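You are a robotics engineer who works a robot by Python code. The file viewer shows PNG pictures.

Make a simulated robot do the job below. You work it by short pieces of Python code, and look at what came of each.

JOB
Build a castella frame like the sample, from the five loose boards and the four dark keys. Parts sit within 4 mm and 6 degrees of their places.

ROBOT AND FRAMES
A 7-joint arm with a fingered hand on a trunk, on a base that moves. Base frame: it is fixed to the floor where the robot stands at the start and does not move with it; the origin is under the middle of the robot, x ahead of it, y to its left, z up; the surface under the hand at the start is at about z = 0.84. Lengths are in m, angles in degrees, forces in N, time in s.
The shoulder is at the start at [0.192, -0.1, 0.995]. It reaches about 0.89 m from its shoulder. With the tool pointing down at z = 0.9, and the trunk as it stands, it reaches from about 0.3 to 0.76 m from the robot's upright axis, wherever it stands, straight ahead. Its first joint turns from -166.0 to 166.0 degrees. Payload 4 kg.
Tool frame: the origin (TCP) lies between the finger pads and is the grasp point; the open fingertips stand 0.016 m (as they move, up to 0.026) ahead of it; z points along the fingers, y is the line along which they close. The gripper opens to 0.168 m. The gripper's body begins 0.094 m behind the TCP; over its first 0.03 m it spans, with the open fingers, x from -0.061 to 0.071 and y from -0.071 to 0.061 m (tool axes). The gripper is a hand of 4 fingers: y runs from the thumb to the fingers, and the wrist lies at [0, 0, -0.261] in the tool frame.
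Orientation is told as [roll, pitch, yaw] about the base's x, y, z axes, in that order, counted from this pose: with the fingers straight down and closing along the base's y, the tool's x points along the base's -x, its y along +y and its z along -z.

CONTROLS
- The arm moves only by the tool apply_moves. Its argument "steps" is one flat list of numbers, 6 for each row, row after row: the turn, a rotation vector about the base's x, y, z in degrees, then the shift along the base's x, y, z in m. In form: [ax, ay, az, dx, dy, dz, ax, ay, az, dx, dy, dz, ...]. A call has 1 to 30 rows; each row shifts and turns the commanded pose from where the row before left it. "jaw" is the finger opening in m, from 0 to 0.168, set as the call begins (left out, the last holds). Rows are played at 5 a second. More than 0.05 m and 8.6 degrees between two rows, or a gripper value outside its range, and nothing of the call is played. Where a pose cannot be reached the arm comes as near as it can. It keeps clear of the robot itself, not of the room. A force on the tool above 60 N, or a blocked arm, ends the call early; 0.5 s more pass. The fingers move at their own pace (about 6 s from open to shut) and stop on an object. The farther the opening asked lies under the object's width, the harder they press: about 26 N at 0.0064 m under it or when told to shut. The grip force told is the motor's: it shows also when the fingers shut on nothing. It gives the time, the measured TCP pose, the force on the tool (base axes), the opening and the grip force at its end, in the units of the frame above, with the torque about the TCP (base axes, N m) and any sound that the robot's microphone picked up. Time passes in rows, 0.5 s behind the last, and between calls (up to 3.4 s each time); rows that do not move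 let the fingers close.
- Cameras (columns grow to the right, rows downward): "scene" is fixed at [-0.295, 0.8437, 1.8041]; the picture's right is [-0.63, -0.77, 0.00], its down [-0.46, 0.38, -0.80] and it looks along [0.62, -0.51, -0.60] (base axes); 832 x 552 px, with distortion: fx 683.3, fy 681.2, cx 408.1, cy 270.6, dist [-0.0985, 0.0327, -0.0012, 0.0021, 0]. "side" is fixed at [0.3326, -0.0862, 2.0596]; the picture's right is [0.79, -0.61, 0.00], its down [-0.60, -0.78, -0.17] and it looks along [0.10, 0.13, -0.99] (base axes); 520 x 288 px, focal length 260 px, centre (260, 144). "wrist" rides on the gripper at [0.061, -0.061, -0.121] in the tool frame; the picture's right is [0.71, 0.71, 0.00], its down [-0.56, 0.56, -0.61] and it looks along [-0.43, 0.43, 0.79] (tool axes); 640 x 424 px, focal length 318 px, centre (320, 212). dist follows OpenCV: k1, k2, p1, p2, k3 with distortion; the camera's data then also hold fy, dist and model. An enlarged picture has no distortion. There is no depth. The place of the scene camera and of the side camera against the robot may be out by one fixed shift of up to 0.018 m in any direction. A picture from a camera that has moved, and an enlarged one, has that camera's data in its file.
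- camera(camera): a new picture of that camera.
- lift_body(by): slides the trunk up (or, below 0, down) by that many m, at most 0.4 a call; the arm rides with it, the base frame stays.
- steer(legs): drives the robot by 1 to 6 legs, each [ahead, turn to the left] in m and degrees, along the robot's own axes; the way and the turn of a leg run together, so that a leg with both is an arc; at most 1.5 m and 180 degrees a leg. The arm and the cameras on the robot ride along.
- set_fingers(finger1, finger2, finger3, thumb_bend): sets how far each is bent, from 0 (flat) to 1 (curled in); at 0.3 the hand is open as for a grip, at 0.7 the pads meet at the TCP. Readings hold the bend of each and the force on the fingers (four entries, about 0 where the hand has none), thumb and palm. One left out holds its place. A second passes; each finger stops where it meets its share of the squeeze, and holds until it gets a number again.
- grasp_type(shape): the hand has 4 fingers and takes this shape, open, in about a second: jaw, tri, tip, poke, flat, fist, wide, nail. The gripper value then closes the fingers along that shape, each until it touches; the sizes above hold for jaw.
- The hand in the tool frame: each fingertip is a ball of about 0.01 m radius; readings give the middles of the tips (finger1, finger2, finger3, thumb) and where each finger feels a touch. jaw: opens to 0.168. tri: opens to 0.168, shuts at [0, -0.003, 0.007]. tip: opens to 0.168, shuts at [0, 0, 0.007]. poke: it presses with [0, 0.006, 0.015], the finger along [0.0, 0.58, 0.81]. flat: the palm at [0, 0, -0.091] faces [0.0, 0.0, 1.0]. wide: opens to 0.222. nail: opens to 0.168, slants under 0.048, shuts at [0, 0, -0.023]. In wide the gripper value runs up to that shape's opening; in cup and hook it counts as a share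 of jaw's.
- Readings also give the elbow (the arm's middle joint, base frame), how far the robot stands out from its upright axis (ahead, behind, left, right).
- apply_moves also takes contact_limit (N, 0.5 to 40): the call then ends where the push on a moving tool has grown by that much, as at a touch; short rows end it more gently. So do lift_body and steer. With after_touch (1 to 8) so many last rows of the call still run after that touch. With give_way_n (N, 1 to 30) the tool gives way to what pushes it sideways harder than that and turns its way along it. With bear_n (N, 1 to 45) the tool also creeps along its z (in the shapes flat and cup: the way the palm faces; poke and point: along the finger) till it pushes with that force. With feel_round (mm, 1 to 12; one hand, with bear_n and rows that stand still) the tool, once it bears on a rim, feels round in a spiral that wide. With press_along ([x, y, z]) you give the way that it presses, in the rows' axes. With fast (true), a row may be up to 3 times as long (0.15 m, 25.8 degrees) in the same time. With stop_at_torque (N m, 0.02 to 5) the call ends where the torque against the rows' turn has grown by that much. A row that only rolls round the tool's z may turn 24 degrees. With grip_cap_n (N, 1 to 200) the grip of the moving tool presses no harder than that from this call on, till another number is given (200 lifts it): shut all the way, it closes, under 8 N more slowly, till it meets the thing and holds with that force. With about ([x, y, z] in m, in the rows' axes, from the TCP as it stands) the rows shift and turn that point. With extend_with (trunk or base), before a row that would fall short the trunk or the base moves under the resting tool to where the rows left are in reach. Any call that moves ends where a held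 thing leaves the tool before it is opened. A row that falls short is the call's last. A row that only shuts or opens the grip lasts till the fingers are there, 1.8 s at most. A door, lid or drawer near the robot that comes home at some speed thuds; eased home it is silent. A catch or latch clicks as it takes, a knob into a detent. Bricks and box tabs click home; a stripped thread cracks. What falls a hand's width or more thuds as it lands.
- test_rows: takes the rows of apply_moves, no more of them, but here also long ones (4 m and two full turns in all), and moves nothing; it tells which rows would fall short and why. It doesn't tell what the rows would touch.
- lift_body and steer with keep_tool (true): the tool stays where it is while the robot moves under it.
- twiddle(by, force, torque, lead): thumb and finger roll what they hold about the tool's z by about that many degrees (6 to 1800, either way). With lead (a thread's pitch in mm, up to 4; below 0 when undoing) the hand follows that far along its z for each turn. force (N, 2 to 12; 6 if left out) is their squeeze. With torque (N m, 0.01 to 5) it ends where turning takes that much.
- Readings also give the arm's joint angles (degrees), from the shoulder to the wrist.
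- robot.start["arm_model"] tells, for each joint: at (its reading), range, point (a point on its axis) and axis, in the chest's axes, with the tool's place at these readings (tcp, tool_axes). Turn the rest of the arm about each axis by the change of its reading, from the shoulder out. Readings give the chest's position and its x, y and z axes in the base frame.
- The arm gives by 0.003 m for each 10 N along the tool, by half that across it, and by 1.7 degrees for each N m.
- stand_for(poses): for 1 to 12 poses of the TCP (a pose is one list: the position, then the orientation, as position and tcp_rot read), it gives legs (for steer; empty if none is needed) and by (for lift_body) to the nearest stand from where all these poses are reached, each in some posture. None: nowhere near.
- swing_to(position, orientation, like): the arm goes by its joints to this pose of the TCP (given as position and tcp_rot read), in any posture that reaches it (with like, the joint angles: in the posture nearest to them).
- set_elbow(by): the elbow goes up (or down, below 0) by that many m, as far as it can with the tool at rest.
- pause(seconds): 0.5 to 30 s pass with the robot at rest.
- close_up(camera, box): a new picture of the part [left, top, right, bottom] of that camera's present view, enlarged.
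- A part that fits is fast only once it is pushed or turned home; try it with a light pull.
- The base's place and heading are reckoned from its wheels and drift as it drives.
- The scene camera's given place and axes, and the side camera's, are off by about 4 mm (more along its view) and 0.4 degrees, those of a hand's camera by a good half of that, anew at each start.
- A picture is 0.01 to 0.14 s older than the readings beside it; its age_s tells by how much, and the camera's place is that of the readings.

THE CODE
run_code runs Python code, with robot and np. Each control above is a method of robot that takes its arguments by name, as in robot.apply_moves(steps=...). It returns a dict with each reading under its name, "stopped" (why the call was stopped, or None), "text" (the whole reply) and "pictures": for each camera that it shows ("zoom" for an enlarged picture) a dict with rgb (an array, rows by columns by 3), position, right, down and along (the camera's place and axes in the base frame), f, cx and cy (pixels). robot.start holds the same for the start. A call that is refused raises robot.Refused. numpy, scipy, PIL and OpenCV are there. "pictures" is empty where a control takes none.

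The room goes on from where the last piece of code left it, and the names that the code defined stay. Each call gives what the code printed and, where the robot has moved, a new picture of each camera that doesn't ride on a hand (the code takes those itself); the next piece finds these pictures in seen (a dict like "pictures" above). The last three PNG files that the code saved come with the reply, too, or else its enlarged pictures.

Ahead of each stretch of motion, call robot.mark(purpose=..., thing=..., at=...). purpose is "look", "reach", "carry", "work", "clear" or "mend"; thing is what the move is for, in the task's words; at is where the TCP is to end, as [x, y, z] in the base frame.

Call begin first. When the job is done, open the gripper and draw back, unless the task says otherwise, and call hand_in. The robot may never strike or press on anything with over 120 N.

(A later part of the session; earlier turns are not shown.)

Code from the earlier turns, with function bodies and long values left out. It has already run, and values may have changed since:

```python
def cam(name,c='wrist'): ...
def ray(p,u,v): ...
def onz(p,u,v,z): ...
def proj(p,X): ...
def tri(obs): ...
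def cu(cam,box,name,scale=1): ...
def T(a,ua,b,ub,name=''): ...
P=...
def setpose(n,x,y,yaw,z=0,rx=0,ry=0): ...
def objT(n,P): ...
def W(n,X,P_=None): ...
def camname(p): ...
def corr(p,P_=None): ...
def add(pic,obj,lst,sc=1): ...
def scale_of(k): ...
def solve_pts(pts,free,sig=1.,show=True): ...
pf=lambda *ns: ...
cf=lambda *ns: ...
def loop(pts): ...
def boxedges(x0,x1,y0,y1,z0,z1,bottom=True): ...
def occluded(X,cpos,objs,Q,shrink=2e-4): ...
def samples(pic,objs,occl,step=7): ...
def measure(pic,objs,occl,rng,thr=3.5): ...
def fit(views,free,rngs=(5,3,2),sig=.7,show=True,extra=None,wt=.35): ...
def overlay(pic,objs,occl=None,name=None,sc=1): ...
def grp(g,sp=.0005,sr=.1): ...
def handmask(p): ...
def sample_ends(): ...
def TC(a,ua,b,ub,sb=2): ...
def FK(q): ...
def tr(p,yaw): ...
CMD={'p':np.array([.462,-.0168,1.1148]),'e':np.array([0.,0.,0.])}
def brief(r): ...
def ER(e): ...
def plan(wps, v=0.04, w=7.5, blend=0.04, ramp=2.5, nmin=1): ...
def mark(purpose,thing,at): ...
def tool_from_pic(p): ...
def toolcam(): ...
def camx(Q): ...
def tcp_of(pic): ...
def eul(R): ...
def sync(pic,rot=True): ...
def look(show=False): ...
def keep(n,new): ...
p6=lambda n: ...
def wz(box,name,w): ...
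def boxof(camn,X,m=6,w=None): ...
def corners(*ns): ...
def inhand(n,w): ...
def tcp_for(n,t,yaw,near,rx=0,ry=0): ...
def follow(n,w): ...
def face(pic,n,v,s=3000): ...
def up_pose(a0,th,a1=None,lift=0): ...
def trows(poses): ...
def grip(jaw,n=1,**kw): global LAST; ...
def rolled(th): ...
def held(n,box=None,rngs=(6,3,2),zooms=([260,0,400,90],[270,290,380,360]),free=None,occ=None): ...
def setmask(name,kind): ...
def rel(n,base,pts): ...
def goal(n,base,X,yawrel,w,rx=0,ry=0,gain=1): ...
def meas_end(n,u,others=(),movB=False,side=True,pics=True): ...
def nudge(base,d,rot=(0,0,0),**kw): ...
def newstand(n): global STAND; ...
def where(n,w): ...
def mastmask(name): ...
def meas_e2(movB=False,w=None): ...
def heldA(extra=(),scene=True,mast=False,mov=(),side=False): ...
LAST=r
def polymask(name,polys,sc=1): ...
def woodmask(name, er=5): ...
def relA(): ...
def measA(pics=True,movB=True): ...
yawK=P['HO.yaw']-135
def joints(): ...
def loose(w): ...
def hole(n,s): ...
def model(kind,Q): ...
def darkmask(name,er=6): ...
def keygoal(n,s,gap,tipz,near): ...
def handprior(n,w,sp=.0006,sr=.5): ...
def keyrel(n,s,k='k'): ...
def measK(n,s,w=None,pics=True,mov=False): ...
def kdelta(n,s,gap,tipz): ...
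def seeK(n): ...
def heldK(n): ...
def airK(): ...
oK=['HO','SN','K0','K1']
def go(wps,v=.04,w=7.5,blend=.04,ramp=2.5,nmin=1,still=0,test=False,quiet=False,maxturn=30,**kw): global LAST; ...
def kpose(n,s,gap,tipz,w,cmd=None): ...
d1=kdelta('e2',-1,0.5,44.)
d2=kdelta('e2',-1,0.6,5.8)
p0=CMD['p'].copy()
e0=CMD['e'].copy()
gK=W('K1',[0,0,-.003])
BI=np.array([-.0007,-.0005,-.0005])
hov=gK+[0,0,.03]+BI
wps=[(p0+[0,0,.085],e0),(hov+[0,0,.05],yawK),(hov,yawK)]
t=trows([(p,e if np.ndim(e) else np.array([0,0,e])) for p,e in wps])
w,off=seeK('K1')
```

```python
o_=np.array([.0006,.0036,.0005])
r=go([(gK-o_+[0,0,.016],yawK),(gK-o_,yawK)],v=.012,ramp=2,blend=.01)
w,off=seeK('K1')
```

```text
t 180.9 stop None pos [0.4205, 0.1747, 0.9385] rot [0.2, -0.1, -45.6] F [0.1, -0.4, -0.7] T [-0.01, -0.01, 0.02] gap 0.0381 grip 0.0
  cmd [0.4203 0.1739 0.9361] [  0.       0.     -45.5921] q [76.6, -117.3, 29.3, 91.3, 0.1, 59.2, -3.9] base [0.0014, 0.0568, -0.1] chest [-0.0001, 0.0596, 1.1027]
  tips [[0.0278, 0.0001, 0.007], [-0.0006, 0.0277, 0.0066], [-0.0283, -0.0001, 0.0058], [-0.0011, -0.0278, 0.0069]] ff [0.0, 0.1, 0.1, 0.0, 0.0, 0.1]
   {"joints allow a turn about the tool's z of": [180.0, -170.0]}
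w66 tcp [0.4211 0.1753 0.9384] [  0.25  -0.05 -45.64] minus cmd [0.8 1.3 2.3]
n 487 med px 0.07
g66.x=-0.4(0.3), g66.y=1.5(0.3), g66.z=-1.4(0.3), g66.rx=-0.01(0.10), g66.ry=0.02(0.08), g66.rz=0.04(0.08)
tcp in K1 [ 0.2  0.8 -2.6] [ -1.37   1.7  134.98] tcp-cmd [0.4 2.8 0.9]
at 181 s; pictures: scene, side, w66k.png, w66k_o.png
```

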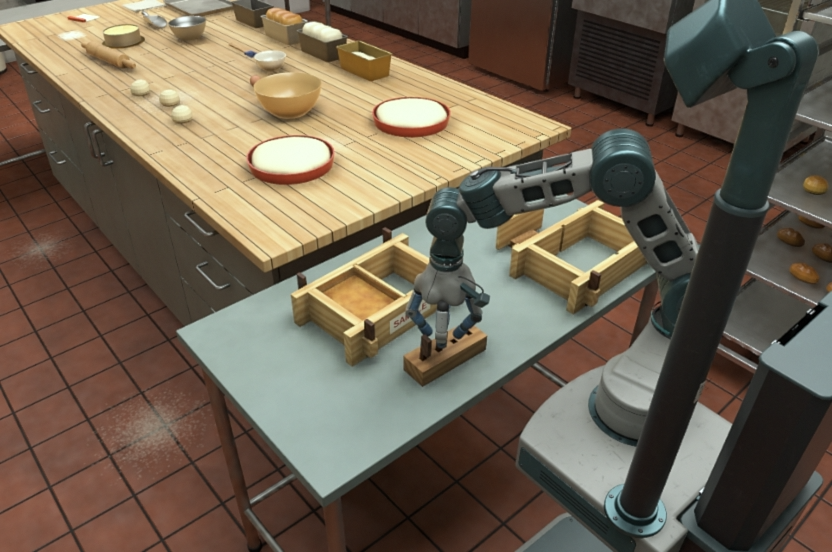

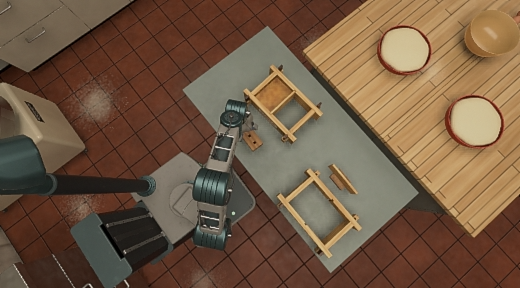

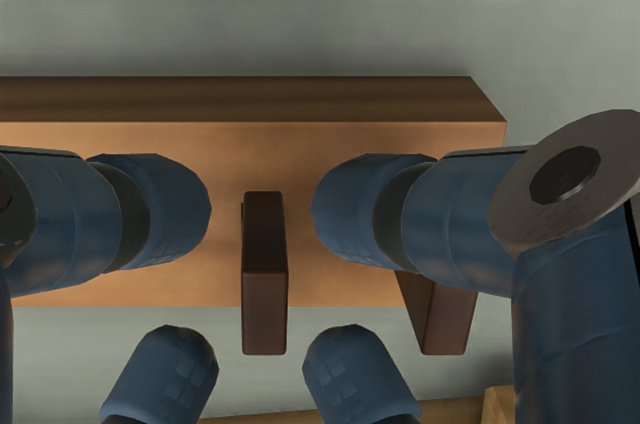

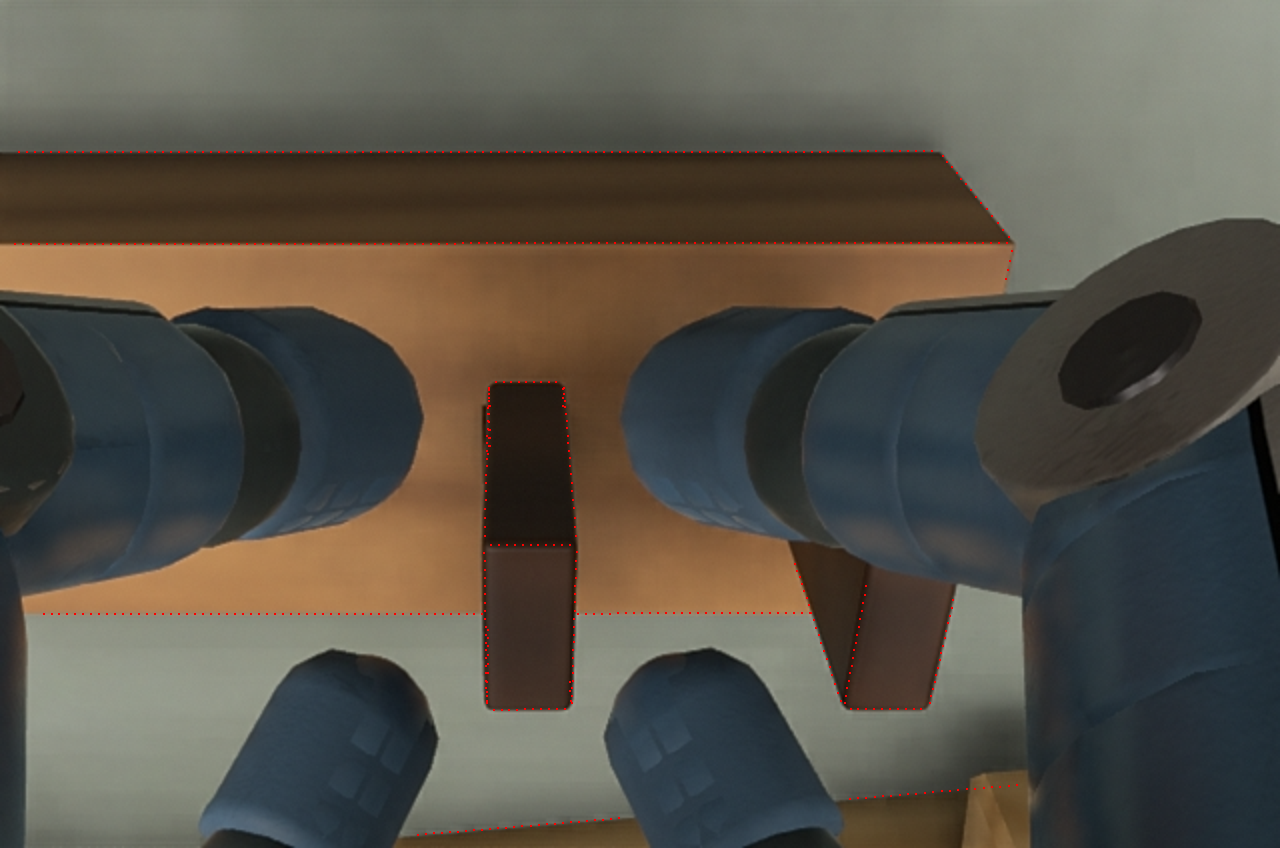

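```python
r=go([(CMD['p']+[0,.0005,-.0003],yawK)],ramp=0,still=4,jaw=0.,grip_cap_n=8)
def heldK(n):
    w=look(); o=[x for x in oK if x!=n]+['k']; keep(n,'k')
    wz([200,50,500,250],w+'j',w); wz([255,85,395,235],w+'k',w)
    cu('scene',boxof('scene',[W('k',[0,0,0.01]),W('k',[0,0,-.06])],14),w+'s'); darkmask(w+'s')
    for k in('','j','k'): setmask(w+k,'key')
    fit([(w,o[:-1],o),(w+'j',o[:-1],o)],loose(w),rngs=(6,3),sig=1.2,show=False)
    T=np.array(LAST['fingertips']); rx_=(T[0,0]-T[2,0])/2; ry_=(T[1,1]-T[3,1])/2
    P['k.yaw']+=1.7*(np.degrees(np.arctan2(ry_,rx_))-45); print('yaw seed',P['k.yaw'])
    fit([(w+'k',['k'],o)],['k.x','k.y','k.yaw'],rngs=(10,6,3),sig=1.2,show=['k'])
    fit([(w+'k',['k'],o),(w+'s',['k'],o)],['k.x','k.y','k.yaw','k.rx','k.ry'],rngs=(6,3),sig=1.2,show=['k'])
    inhand('k',w); overlay(w+'k',o,sc=2); overlay(w+'s',o); return w
w=heldK('K1')
```

```text
t 183.1 stop None pos [0.4215, 0.1755, 0.938] rot [0.2, -0.1, -45.6] F [0.2, -0.3, -0.4] T [0.01, -0.04, 0.0] gap 0.0174 grip 7.4
  cmd [0.4203 0.1744 0.9358] [  0.       0.     -45.5921] q [76.6, -117.3, 29.4, 91.4, 0.1, 59.1, -3.9] base [0.0014, 0.0568, -0.1] chest [-0.0, 0.0596, 1.1027]
  tips [[0.017, 0.0007, 0.0067], [0.0003, 0.016, 0.0064], [-0.0188, 0.0003, 0.0057], [0.0005, -0.0165, 0.0058]] ff [7.5, 6.3, 7.1, 0.1, 6.8, 0.0]
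   {'mean force': [-0.08, 0.07, -0.11], 'touch': [[0.0106, -0.0032, 0.0059], [-0.0052, 0.0106, 0.0062], [-0.0116, 0.0039, 0.0056], [0.0033, -0.0096, 0.0064]], "joints allow a turn about the tool's z of": [180.0, -170.0]}
w67 tcp [0.4209 0.1771 0.9367] [  0.22  -0.   -45.66] minus cmd [0.6 2.6 0.9]
yaw seed 174.70067462443384
n 43 med px 0.51
k.x=422.3(0.2), k.y=176.2(0.1), k.yaw=176.44(0.93)
n 106 med px 0.31
k.x=422.3(0.2), k.y=176.1(0.1), k.yaw=175.96(0.77), k.rx=-1.05(0.30), k.ry=1.77(0.36)
tcp in k [ 1.7 -0.5 -3.3] tool rot in obj [ -1.76   0.61 138.39]
at 183 s; pictures: scene, side, w67s.png, w67k_o.png, w67s_o.png
```

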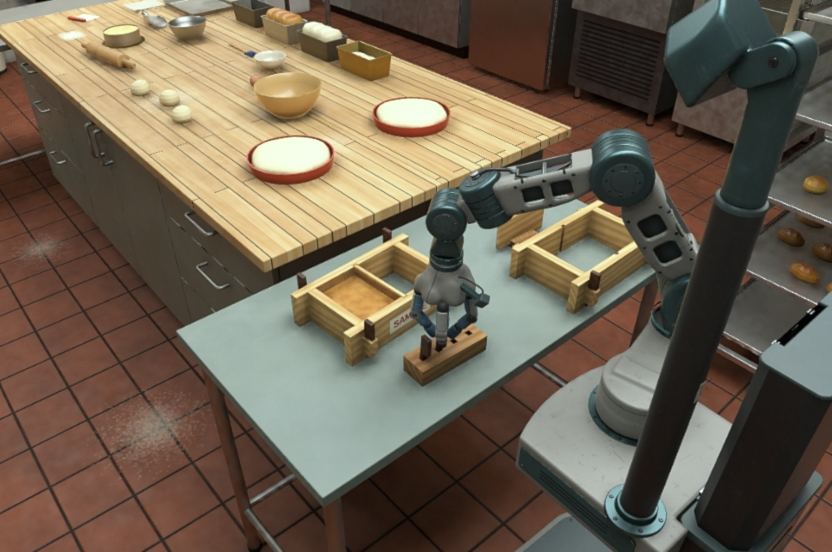

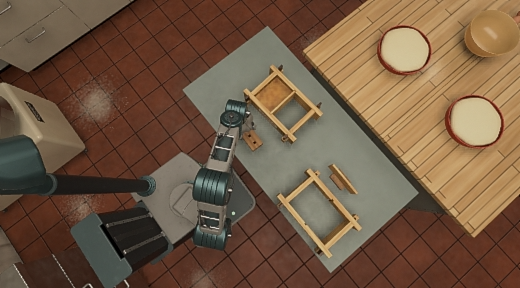

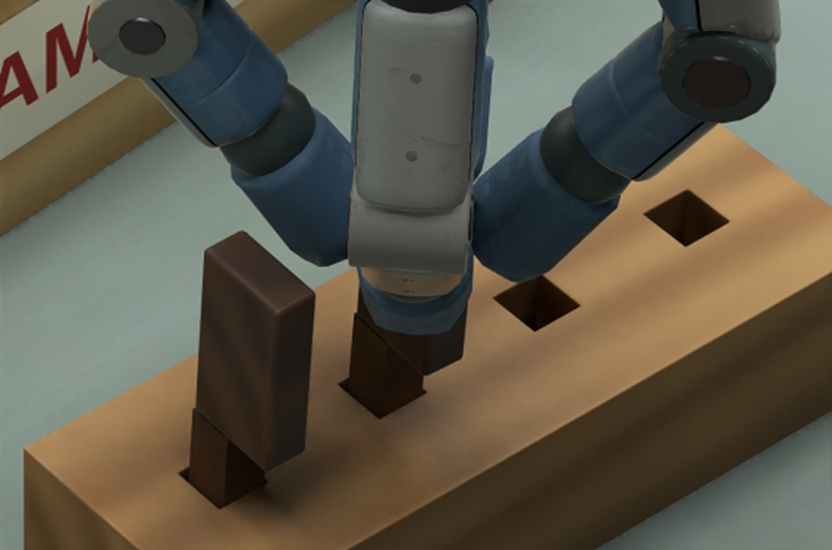

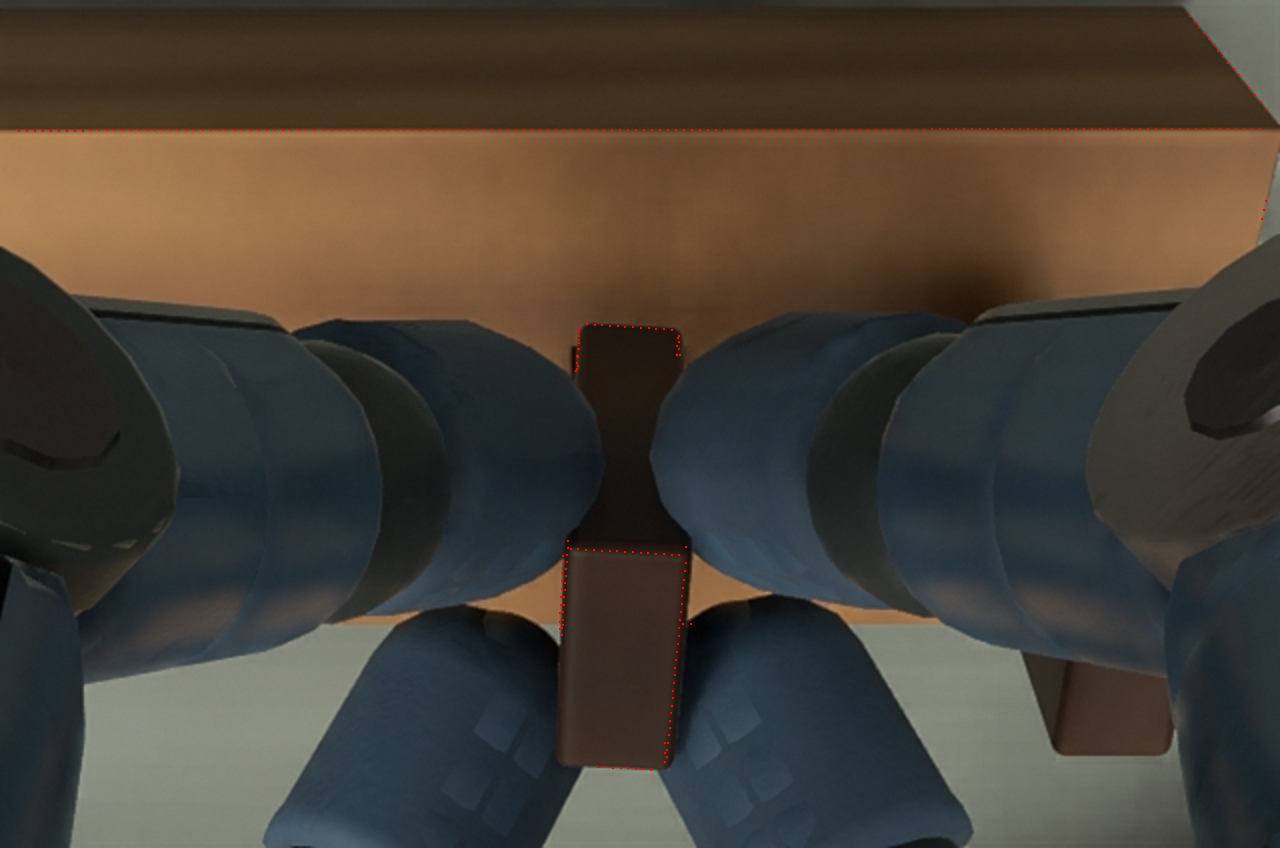

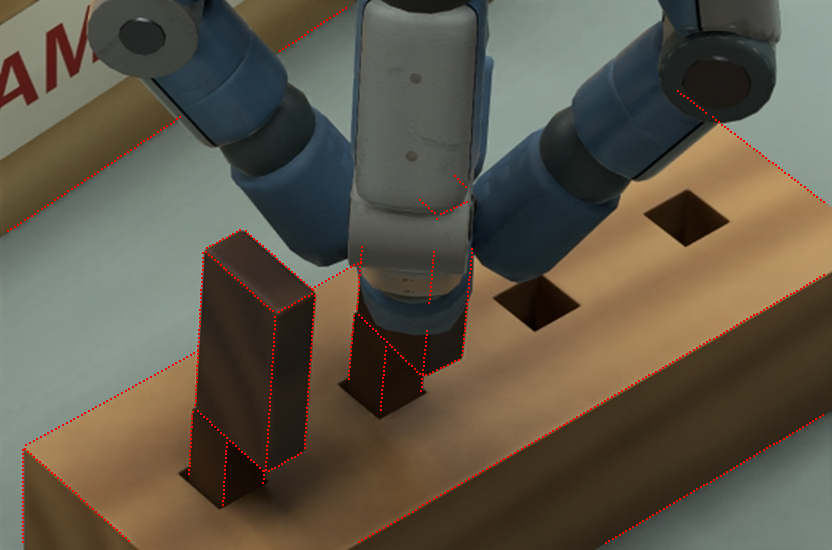

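```python
pg,eg=keygoal('e2',1,.0007,.0074,-220); print(pg,eg)
mark('carry','third dark key',pg)
r=go([(CMD['p']+[0,0,.108],CMD['e'])],v=.018,ramp=3.5)
oK=['HO','SN','K0']
w=airK()
ph,eh=keygoal('e2',1,.003,.088,-220); ph=ph+BI
wps=[(np.array([ph[0]-.004,ph[1]+.025,1.053]),eh),(ph,eh)]
X=go(wps,v=.034,w=8.3,ramp=4,blend=.04,test=True,maxturn=185); print(np.round(X[[0,1,2,3,-6,-5,-4,-3,-2,-1]],3))
print(trows(wps+[(pg,eh)]))
```

```text
[ 0.5742 -0.4381  0.9382] [  -1.759     0.6073 -219.1522]
t 185.4 stop None pos [0.4223, 0.1737, 1.0465] rot [0.2, 0.0, -45.6] F [0.2, -0.3, -0.2] T [0.0, 0.05, -0.03] gap 0.0173 grip 7.8
  cmd [0.4203 0.1744 1.0438] [  0.       0.     -45.5921] q [73.0, -114.0, 21.0, 81.8, 0.1, 76.9, -3.6] base [0.0014, 0.0568, -0.1] chest [0.0011, 0.0616, 1.1038]
  tips [[0.017, 0.0007, 0.0067], [0.0003, 0.016, 0.0064], [-0.0188, 0.0003, 0.0057], [0.0005, -0.0165, 0.0058]] ff [7.8, 6.3, 7.3, 0.0, 6.9, 0.1]
   {'touch': [[0.011, -0.0037, 0.0065], [-0.005, 0.0116, 0.0063], [-0.0119, 0.0042, 0.0062], [0.0046, -0.0114, 0.0061]], "joints allow a turn about the tool's z of": [180.0, -170.0]}
w68 tcp [0.4239 0.1739 1.0449] [  0.29   0.02 -45.65] minus cmd [ 3.5 -0.5  1.1]
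n 498 med px 0.17
k.x=424.3(0.4), k.y=174.2(0.3), k.z=209.6(0.4), k.yaw=176.06(0.68), k.rx=-1.40(0.22), k.ry=1.53(0.28)
tcp in k [ 1.7 -0.5 -3.4] tool rot in obj [ -1.81   0.27 138.3 ]
25 rows: would fall short: row 20, 21, 22, 23 (row 20: the arm can't take that pose from this posture; short by 0.011 m and 3.0 degrees; no clear posture reaches the last pose from here; it does with the base 0.1 m ahead and 0.0 to the left; it does with the tool turned by [-9.0, -12.0, 0.0] degrees about the base axes; with extend_with the robot looks for a place from which the rows are in reach)
fingertips at the last pose, as now bent (base frame): [[0.591, -0.45, 1.013], [0.567, -0.451, 1.013], [0.564, -0.428, 1.013], [0.588, -0.427, 1.014]]
[[   0.42     0.174    1.044    0.       0.     -45.592]
 [   0.422    0.168    1.044   -0.021    0.003  -47.623]
 [   0.426    0.154    1.044   -0.064    0.01   -51.725]
 [   0.431    0.133    1.044   -0.128    0.019  -57.9  ]
 [   0.554   -0.344    1.052   -1.596    0.24  -198.756]
 [   0.561   -0.372    1.052   -1.683    0.253 -207.045]
 [   0.569   -0.402    1.05    -1.768    0.266 -215.252]
 [   0.573   -0.424    1.038   -1.809    0.272 -219.152]
 [   0.575   -0.434    1.025   -1.81     0.272 -219.239]
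 [   0.576   -0.438    1.018   -1.81     0.272 -219.239]]
would fall short: row 1, 2, 3 (row 1: the arm can't take that pose from this posture; short by 0.078 m and 23.0 degrees; no clear posture reaches the last pose from here; it does with the base 0.1 m ahead and 0.0 to the left; it does with the tool turned by [2.0, -15.0, 0.0] degrees about the base axes; with extend_with the robot looks for a place from which the rows are in reach)
at 185 s; pictures: scene, side, w68s.png, w68k_o.png, w68s_o.png
```

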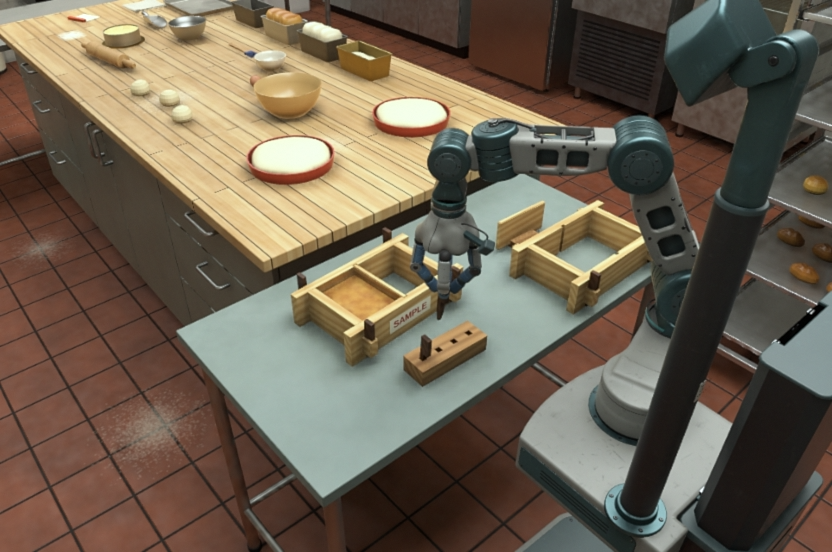

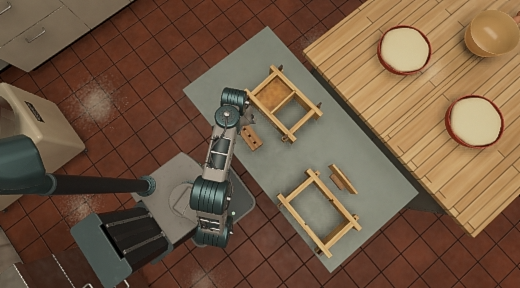

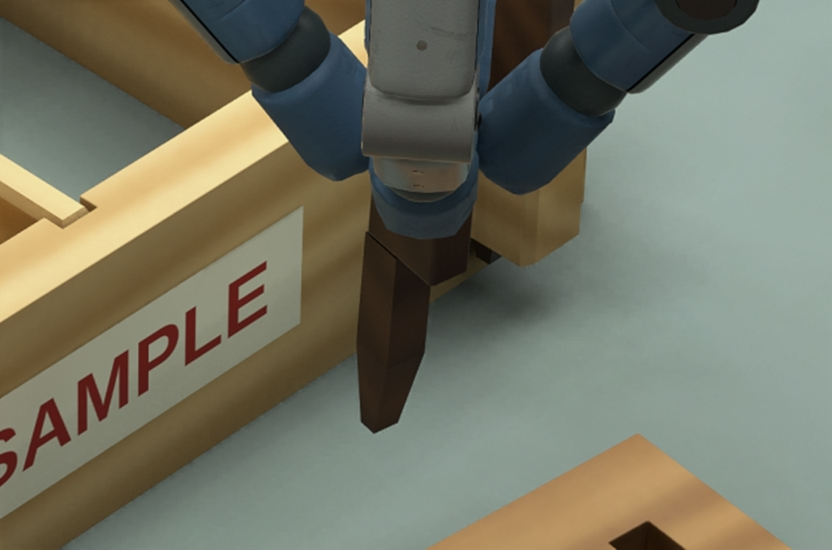

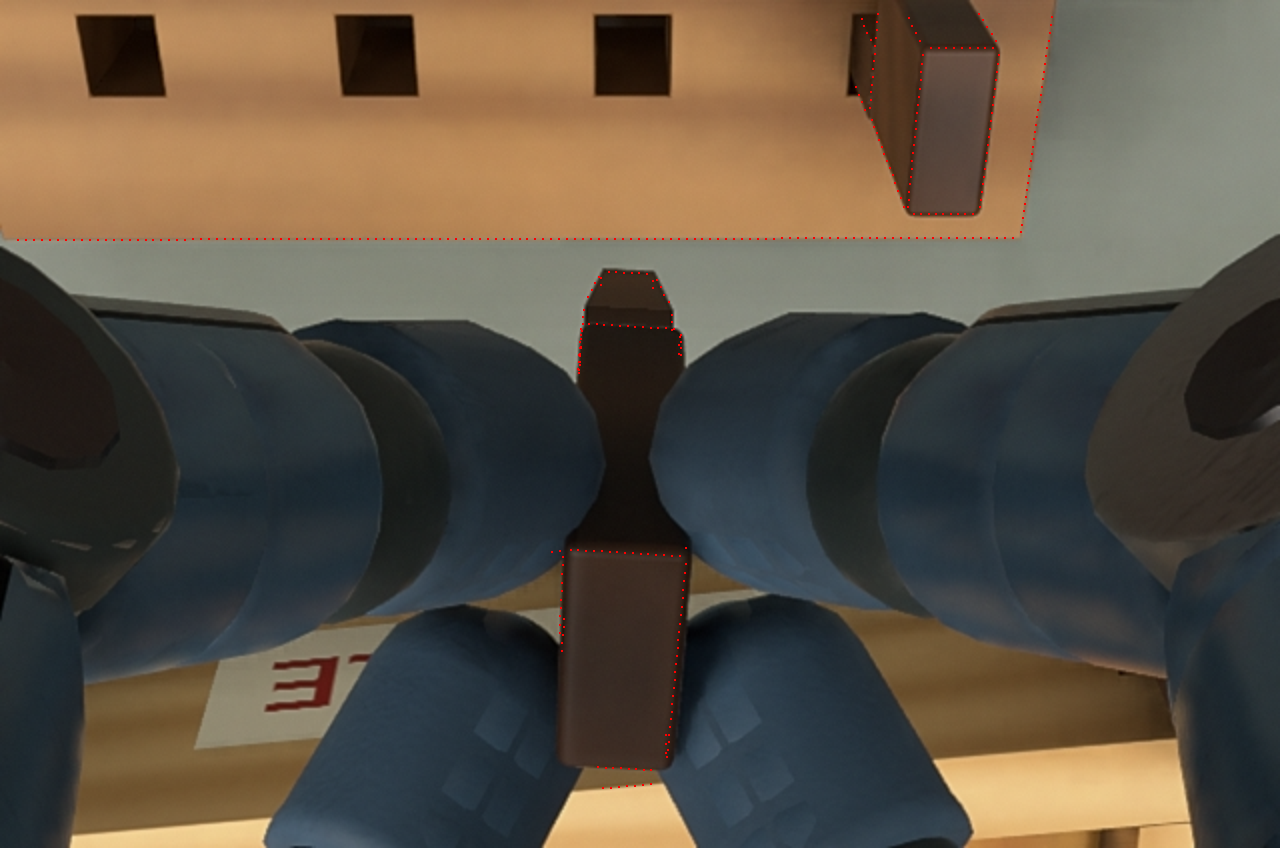

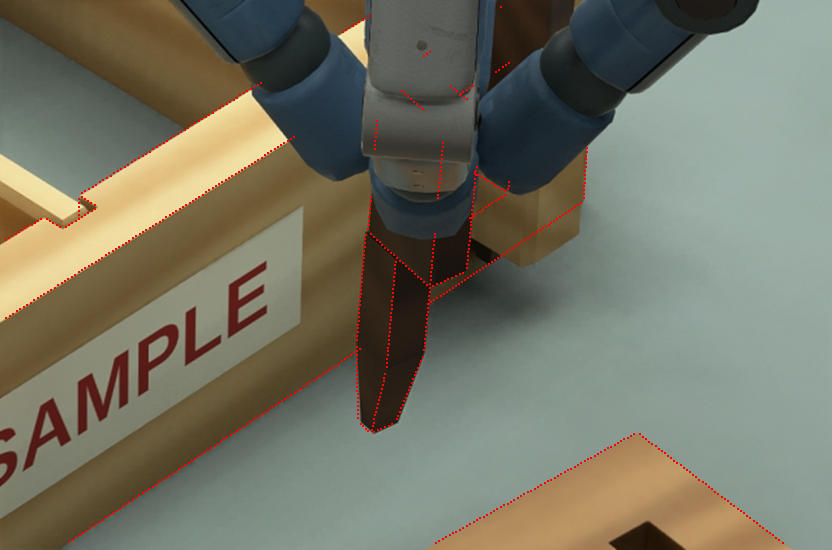

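```python
am=robot.start['arm_model']; print(am)
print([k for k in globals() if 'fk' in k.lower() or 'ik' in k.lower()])
for z in (0.938,0.98,1.018,1.03,1.05):
    print(z,robot.stand_for(poses=[[float(ph[0]),float(ph[1]),z,float(eh[0]),float(eh[1]),float(eh[2]+360)]])['text'])
```

```text
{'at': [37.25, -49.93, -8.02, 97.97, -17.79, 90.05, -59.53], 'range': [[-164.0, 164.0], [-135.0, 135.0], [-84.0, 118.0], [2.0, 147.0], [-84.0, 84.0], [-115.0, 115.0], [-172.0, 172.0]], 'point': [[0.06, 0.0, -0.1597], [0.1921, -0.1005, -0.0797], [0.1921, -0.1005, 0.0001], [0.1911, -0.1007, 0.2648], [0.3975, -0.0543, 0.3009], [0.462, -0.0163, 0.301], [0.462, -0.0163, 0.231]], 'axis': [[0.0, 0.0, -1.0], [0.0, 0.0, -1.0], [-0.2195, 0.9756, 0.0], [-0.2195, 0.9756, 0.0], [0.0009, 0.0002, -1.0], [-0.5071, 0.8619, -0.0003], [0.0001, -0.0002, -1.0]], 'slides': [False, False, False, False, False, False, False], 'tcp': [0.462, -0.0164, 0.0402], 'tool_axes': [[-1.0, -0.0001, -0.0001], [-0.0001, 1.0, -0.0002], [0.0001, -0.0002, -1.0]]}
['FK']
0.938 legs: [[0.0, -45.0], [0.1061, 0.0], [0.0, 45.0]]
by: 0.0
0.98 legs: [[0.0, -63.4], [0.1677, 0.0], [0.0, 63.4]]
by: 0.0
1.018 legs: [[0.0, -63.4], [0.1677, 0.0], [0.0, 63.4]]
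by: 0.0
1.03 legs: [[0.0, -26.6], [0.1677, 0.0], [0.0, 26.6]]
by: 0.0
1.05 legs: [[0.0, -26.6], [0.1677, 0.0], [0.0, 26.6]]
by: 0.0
at 185 s; pictures: scene, side
```

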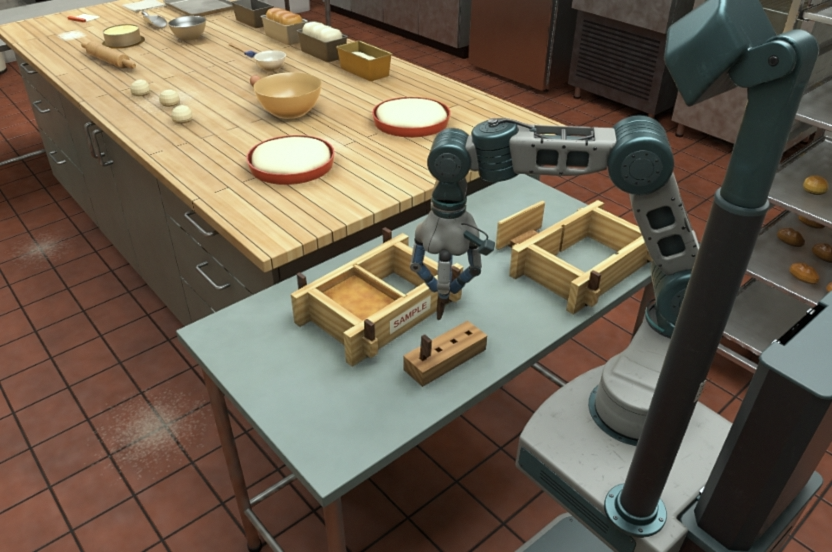

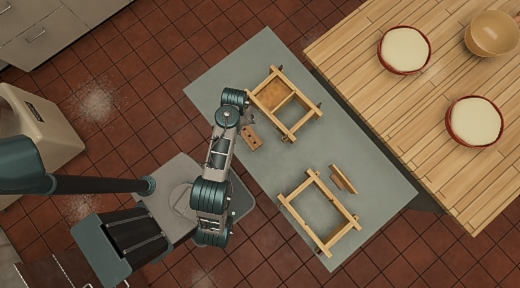

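```python
pg,eg=keygoal('e1',1,.0007,.0074,-220)
ph,eh=keygoal('e1',1,.003,.088,-220); ph=ph+BI; print(ph,eh)
wps=[(np.array([ph[0]-.008,ph[1]+.022,1.056]),eh+[0,0,8]),(ph,eh)]
rows,X=plan(wps,.034,8.,.04,3.5)
t=robot.test_rows(steps=[float(x) for x in rows.ravel()])['text']; print(len(rows),t)
print('sample near key',W('SE1',[-.106,0,.102]),W('SE2',[-.106,0,.102]),W('SE1',[.106,0,.102]),W('SE2',[.106,0,.102])); print(np.round(X[::3],3))
assert t.startswith('every row is in reach')
mark('carry','third dark key',pg)
r=go(wps,v=.034,w=8.,ramp=3.5,blend=.04,maxturn=185)
w=measK('e1',1)
```

```text
[ 0.5652 -0.1884  1.0182] [  -1.8098    0.2717 -219.4382]
25 every row is in reach
fingertips at the last pose, as now bent (base frame): [[0.581, -0.2, 1.014], [0.558, -0.202, 1.014], [0.554, -0.178, 1.014], [0.578, -0.177, 1.015]]
sample near key [0.5252 0.2758 0.9414] [0.5508 0.0271 0.9414] [0.7361 0.2975 0.9414] [0.7617 0.0488 0.9414]
[[   0.42     0.174    1.044    0.       0.     -45.592]
 [   0.431    0.148    1.045   -0.141    0.021  -58.525]
 [   0.45     0.099    1.046   -0.398    0.06   -82.101]
 [   0.47     0.051    1.048   -0.656    0.098 -105.677]
 [   0.489    0.002    1.05    -0.913    0.137 -129.254]
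 [   0.509   -0.046    1.052   -1.17     0.176 -152.83 ]
 [   0.528   -0.094    1.053   -1.428    0.214 -176.406]
 [   0.548   -0.143    1.054   -1.683    0.253 -199.982]
 [   0.564   -0.184    1.026   -1.81     0.272 -217.859]]
t 190.9 stop None pos [0.5676, -0.1912, 1.0203] rot [-1.5, 0.6, 140.7] F [-0.4, 0.1, 0.1] T [0.02, 0.0, -0.02] gap 0.017 grip 8.2
  cmd [ 0.5652 -0.1884  1.0182] [  -1.8098    0.2717 -219.4382] q [74.6, -62.1, 34.7, 66.1, -5.5, 77.9, 122.2] base [0.0014, 0.0568, -0.1] chest [0.001, 0.0615, 1.1035]
  tips [[0.017, 0.0007, 0.0067], [0.0002, 0.017, 0.0063], [-0.0188, 0.0003, 0.0057], [0.0005, -0.0165, 0.0058]] ff [8.1, 5.5, 6.8, 0.0, 6.8, 0.0]
   {'touch': [[0.0109, -0.003, 0.0064], [-0.0043, 0.0111, 0.0059], [-0.0121, 0.0037, 0.0061], [0.0041, -0.0095, 0.0059]], "joints allow a turn about the tool's z of": [50.0, -360.0]}
w69 tcp [ 0.567  -0.1905  1.0201] [  -1.62    0.6  -219.48] minus cmd [ 1.8 -2.1  1.9]
n 956 med px 0.21
g69.x=1.2(0.4), g69.y=0.4(0.4), g69.z=-0.7(0.4), g69.rx=0.02(0.08), g69.ry=-0.01(0.08), g69.rz=-0.00(0.06)
tcp in k [ 1.5 -0.4 -3.6] tool rot in obj [ -1.01   0.66 138.26]
tcp-cmd [ 3.  -1.7  1.1]
gap/side/z at tip, knee, head: [[6.0, -1.6, 88.8], [5.9, -1.8, 111.0], [5.7, -2.1, 141.4]] rot [ 0.51 -0.38  0.01]
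at 191 s; pictures: scene, side, w69s.png, w69k_o.png, w69s_o.png
```

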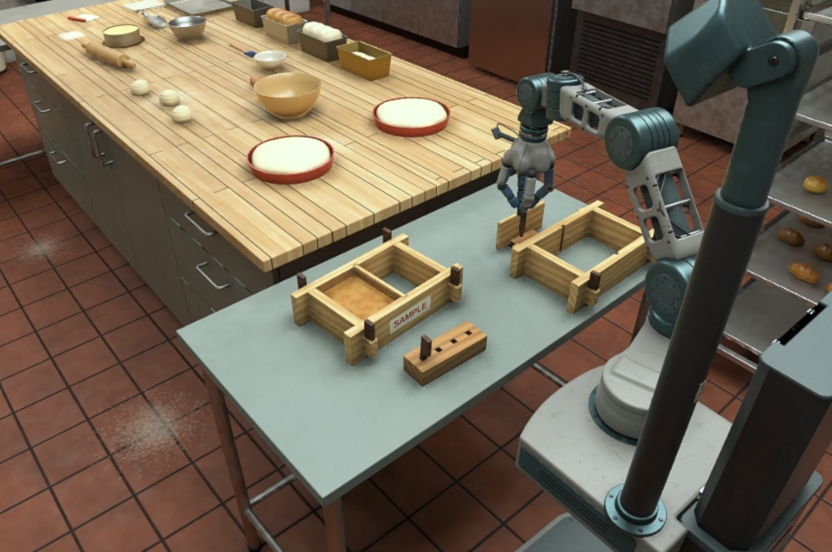

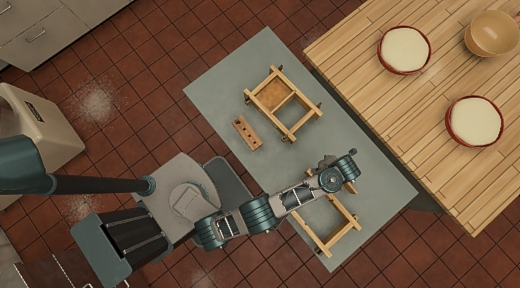

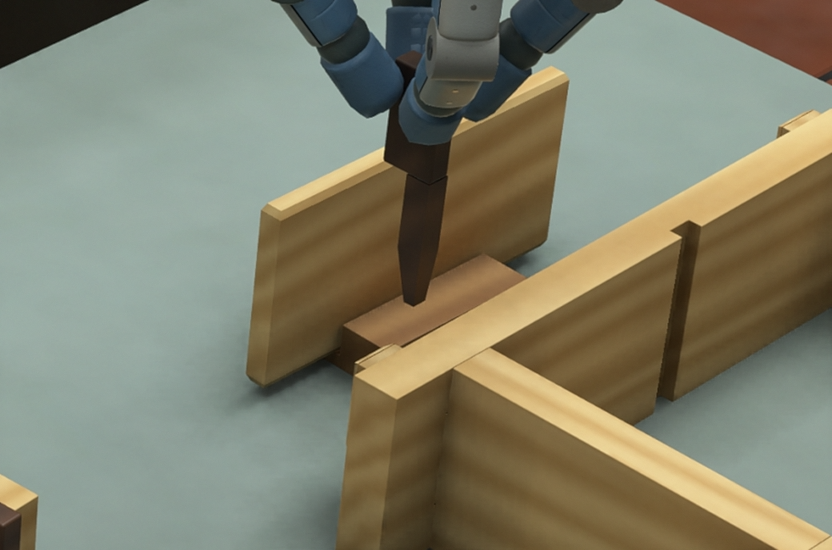

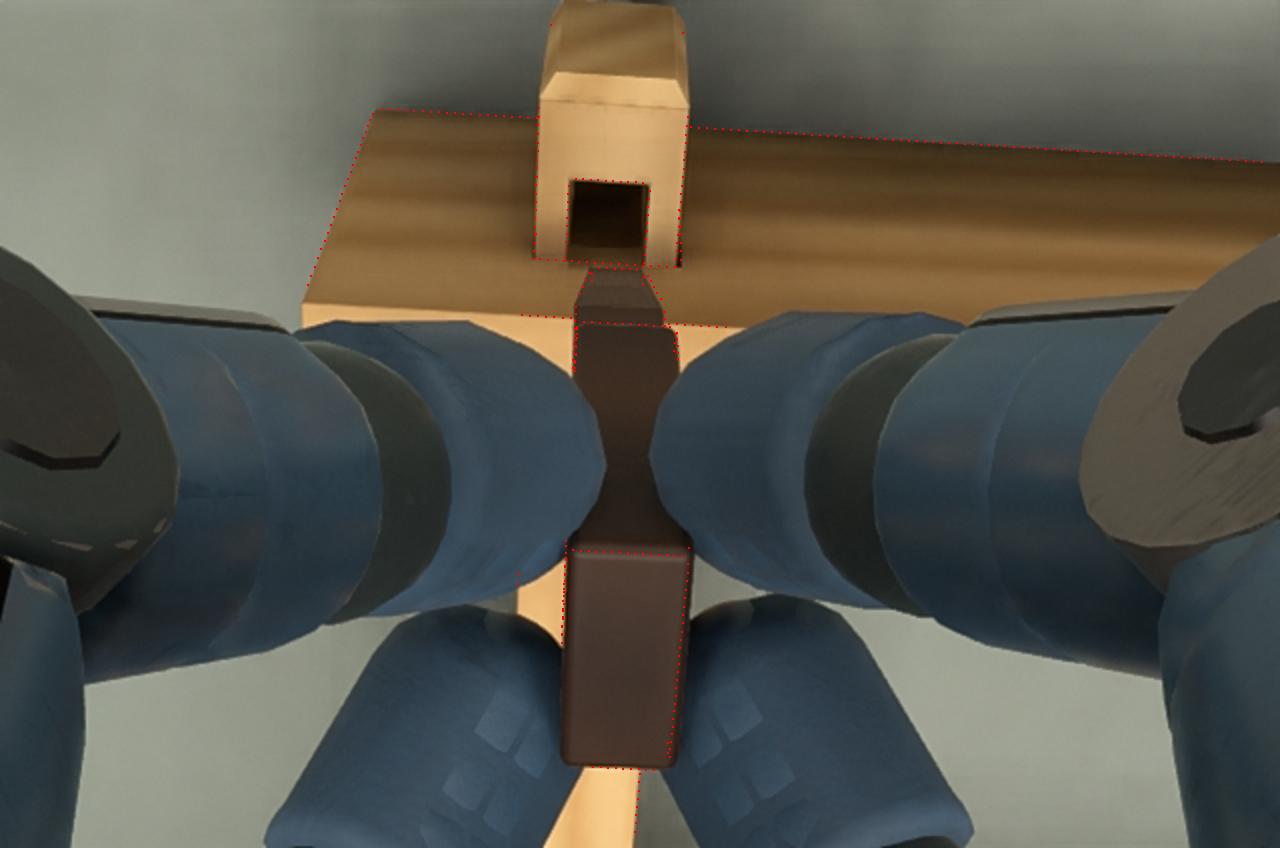

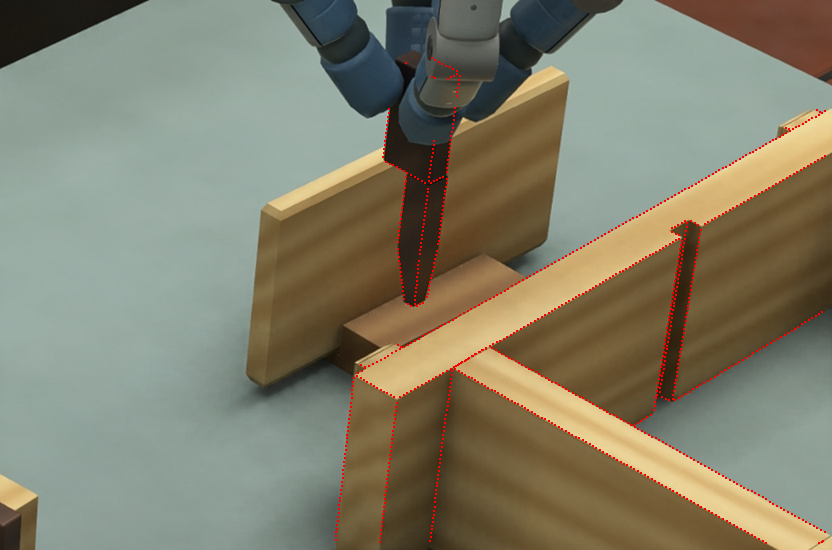

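```python
w69=w
wps=[kpose('e1',1,2.8,76,w),kpose('e1',1,1.9,50,w)]
wps=[(p+[0,-.0005,0],e) for p,e in wps]; print(CMD,wps)
r=go(wps,v=.005,ramp=1.5,blend=.006,contact_limit=4,maxturn=2)
w=measK('e1',1)
```

```text
{'p': array([ 0.5652, -0.1884,  1.0182]), 'e': array([  -1.8098,    0.2717, -219.4382])} [(array([ 0.5625, -0.1866,  1.0053]), array([  -1.1791,    0.3311, -219.445 ])), (array([ 0.5616, -0.1867,  0.9793]), array([  -1.1791,    0.3311, -219.445 ]))]
t 193.3 stop None pos [0.5641, -0.1862, 0.9804] rot [-1.2, 0.3, 140.6] F [-0.4, -0.3, -0.8] T [0.01, 0.02, 0.04] gap 0.0181 grip 7.6
  cmd [ 0.5616 -0.1867  0.9793] [  -1.1791    0.3311 -219.445 ] q [76.3, -65.0, 36.5, 71.0, -2.8, 71.7, 120.6] base [0.0014, 0.0568, -0.1] chest [0.001, 0.0615, 1.1035]
  tips [[0.017, 0.0007, 0.0067], [0.0002, 0.017, 0.0063], [-0.0188, 0.0003, 0.0057], [0.0005, -0.0165, 0.0058]] ff [8.0, 5.9, 7.1, 0.1, 7.0, 0.1]
   {'touch': [[0.0107, -0.0031, 0.0057], [-0.0045, 0.0115, 0.0059], [-0.0122, 0.0049, 0.0061], [0.0042, -0.0101, 0.0063]], "joints allow a turn about the tool's z of": [50.0, -360.0]}
w70 tcp [ 0.5627 -0.1871  0.9807] [  -1.16    0.21 -219.54] minus cmd [ 1.1 -0.4  1.4]
n 907 med px 0.23
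g70.x=1.1(0.4), g70.y=0.1(0.3), g70.z=-1.0(0.4), g70.rx=0.01(0.08), g70.ry=-0.04(0.08), g70.rz=0.02(0.06)
tcp in k [ 1.7 -0.2 -3.7] tool rot in obj [ -1.04   0.74 138.18]
tcp-cmd [ 2.2 -0.3  0.3]
gap/side/z at tip, knee, head: [[0.5, 1.5, 49.4], [0.6, 1.3, 71.6], [0.8, 1.1, 102.0]] rot [0.46 0.27 0.05]
at 193 s; pictures: scene, side, w70s.png, w70k_o.png, w70s_o.png
```

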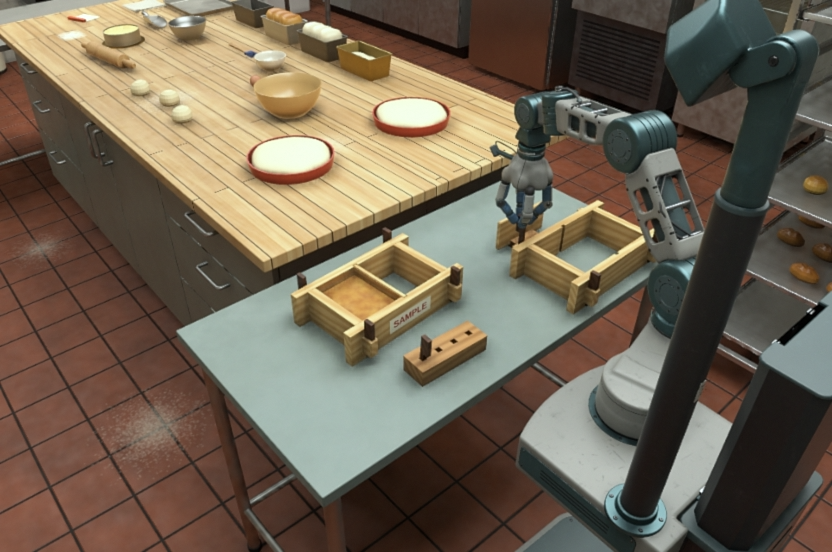

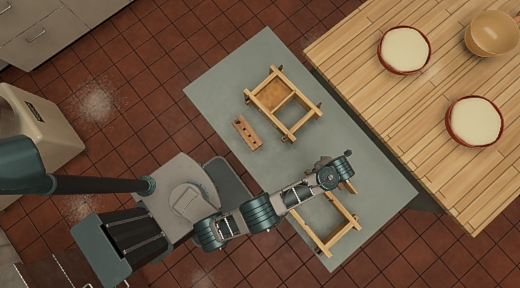

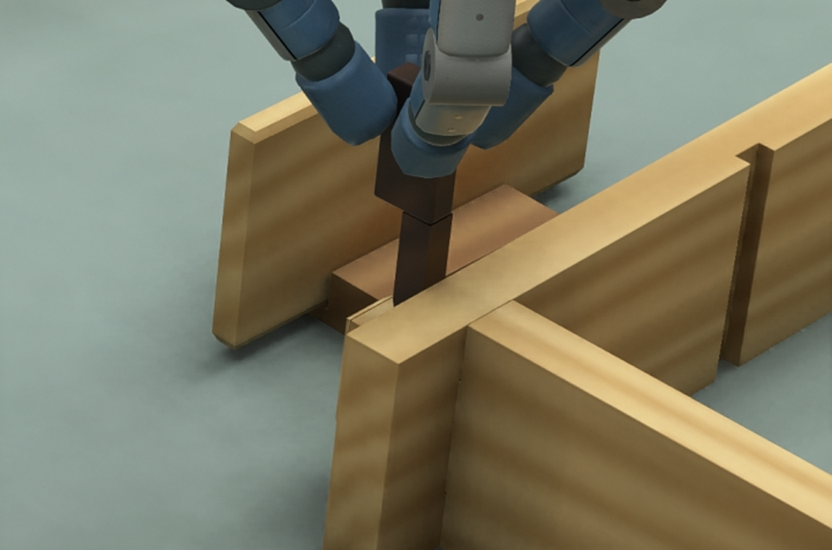

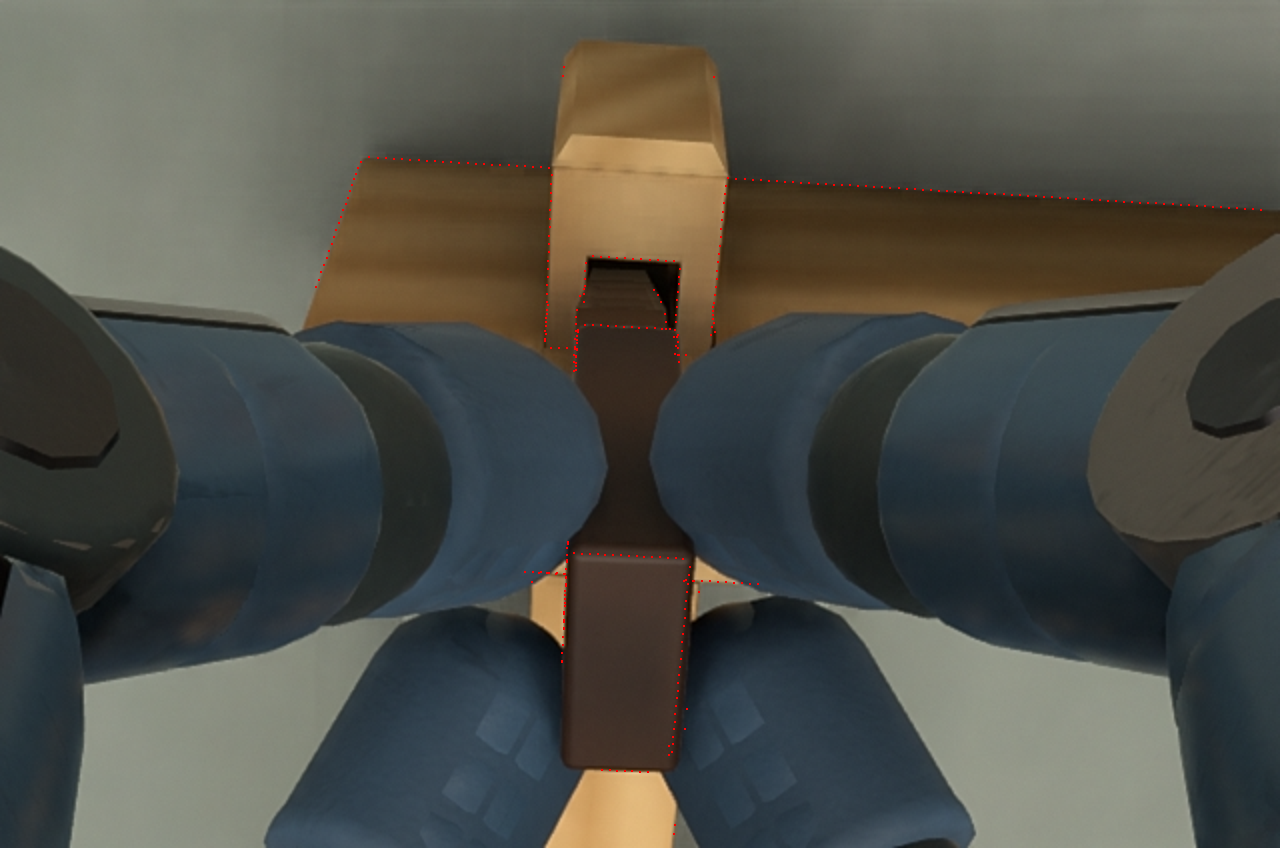

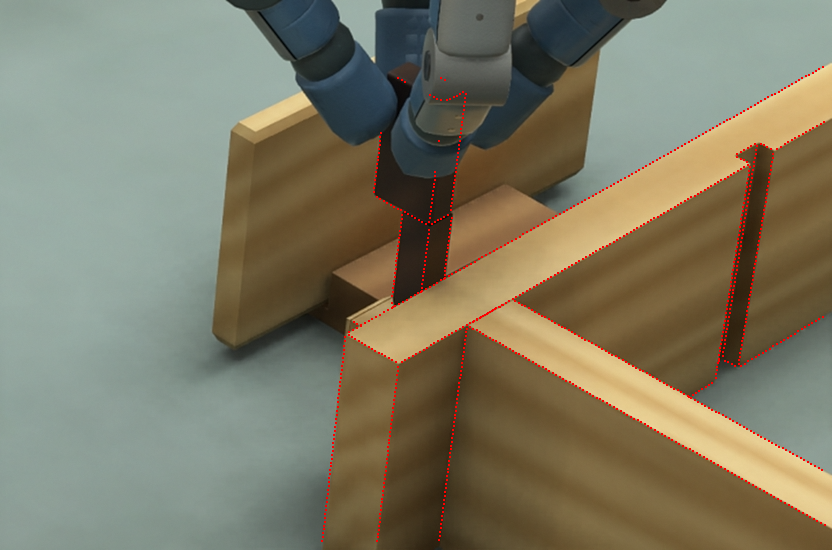

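```python
w70=w
d1=kdelta('e1',1,0.7,44.); d2=kdelta('e1',1,0.7,5.8)
p0=CMD['p'].copy(); e0=CMD['e'].copy()
mark('work','third dark key',p0+d2)
r=go([(p0+d1,e0),(p0+d2,e0)],v=.004,ramp=1.5,blend=.003,contact_limit=6)
w=measK('e1',1)
```

```text
gap/side/z at tip, knee, head: [[0.5, 1.5, 49.4], [0.6, 1.3, 71.6], [0.8, 1.1, 102.0]] rot [0.46 0.27 0.05]
gap/side/z at tip, knee, head: [[0.5, 1.5, 49.4], [0.6, 1.3, 71.6], [0.8, 1.1, 102.0]] rot [0.46 0.27 0.05]
t 196.4 stop None pos [0.564, -0.1889, 0.9386] rot [-1.2, 0.3, 140.6] F [-0.3, 0.7, 2.3] T [-0.02, -0.02, -0.01] gap 0.0178 grip 8.1
  cmd [ 0.5617 -0.1879  0.9357] [  -1.1791    0.3311 -219.445 ] q [77.2, -65.9, 39.6, 74.2, -2.1, 65.3, 119.9] base [0.0014, 0.0568, -0.1] chest [0.0008, 0.0616, 1.1036]
  tips [[0.017, 0.0007, 0.0067], [0.0002, 0.017, 0.0063], [-0.0169, 0.0, 0.0055], [0.0005, -0.0165, 0.0058]] ff [8.2, 6.8, 8.0, 0.0, 7.4, 0.1]
   {'touch': [[0.0111, -0.0038, 0.006], [-0.0046, 0.0105, 0.0059], [-0.0117, 0.0056, 0.0058], [0.004, -0.0104, 0.0058]], "joints allow a turn about the tool's z of": [50.0, -290.0]}
w71 tcp [ 0.562  -0.1895  0.9376] [  -1.2     0.35 -219.57] minus cmd [ 0.3 -1.6  1.8]
n 543 med px 0.38
g71.x=1.7(0.4), g71.y=0.8(0.4), g71.z=0.2(0.4), g71.rx=0.02(0.08), g71.ry=-0.00(0.09), g71.rz=0.05(0.08)
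tcp in k [ 1.6 -0.3 -3.9] tool rot in obj [ -0.79   0.59 138.16]
tcp-cmd [ 2.  -0.8  2. ]
gap/side/z at tip, knee, head: [[1.0, -0.1, 7.6], [1.0, -0.3, 29.8], [0.9, -0.6, 60.2]] rot [ 0.49 -0.1   0.06]
at 196 s; pictures: scene, side, w71s.png, w71k_o.png, w71s_o.png
```

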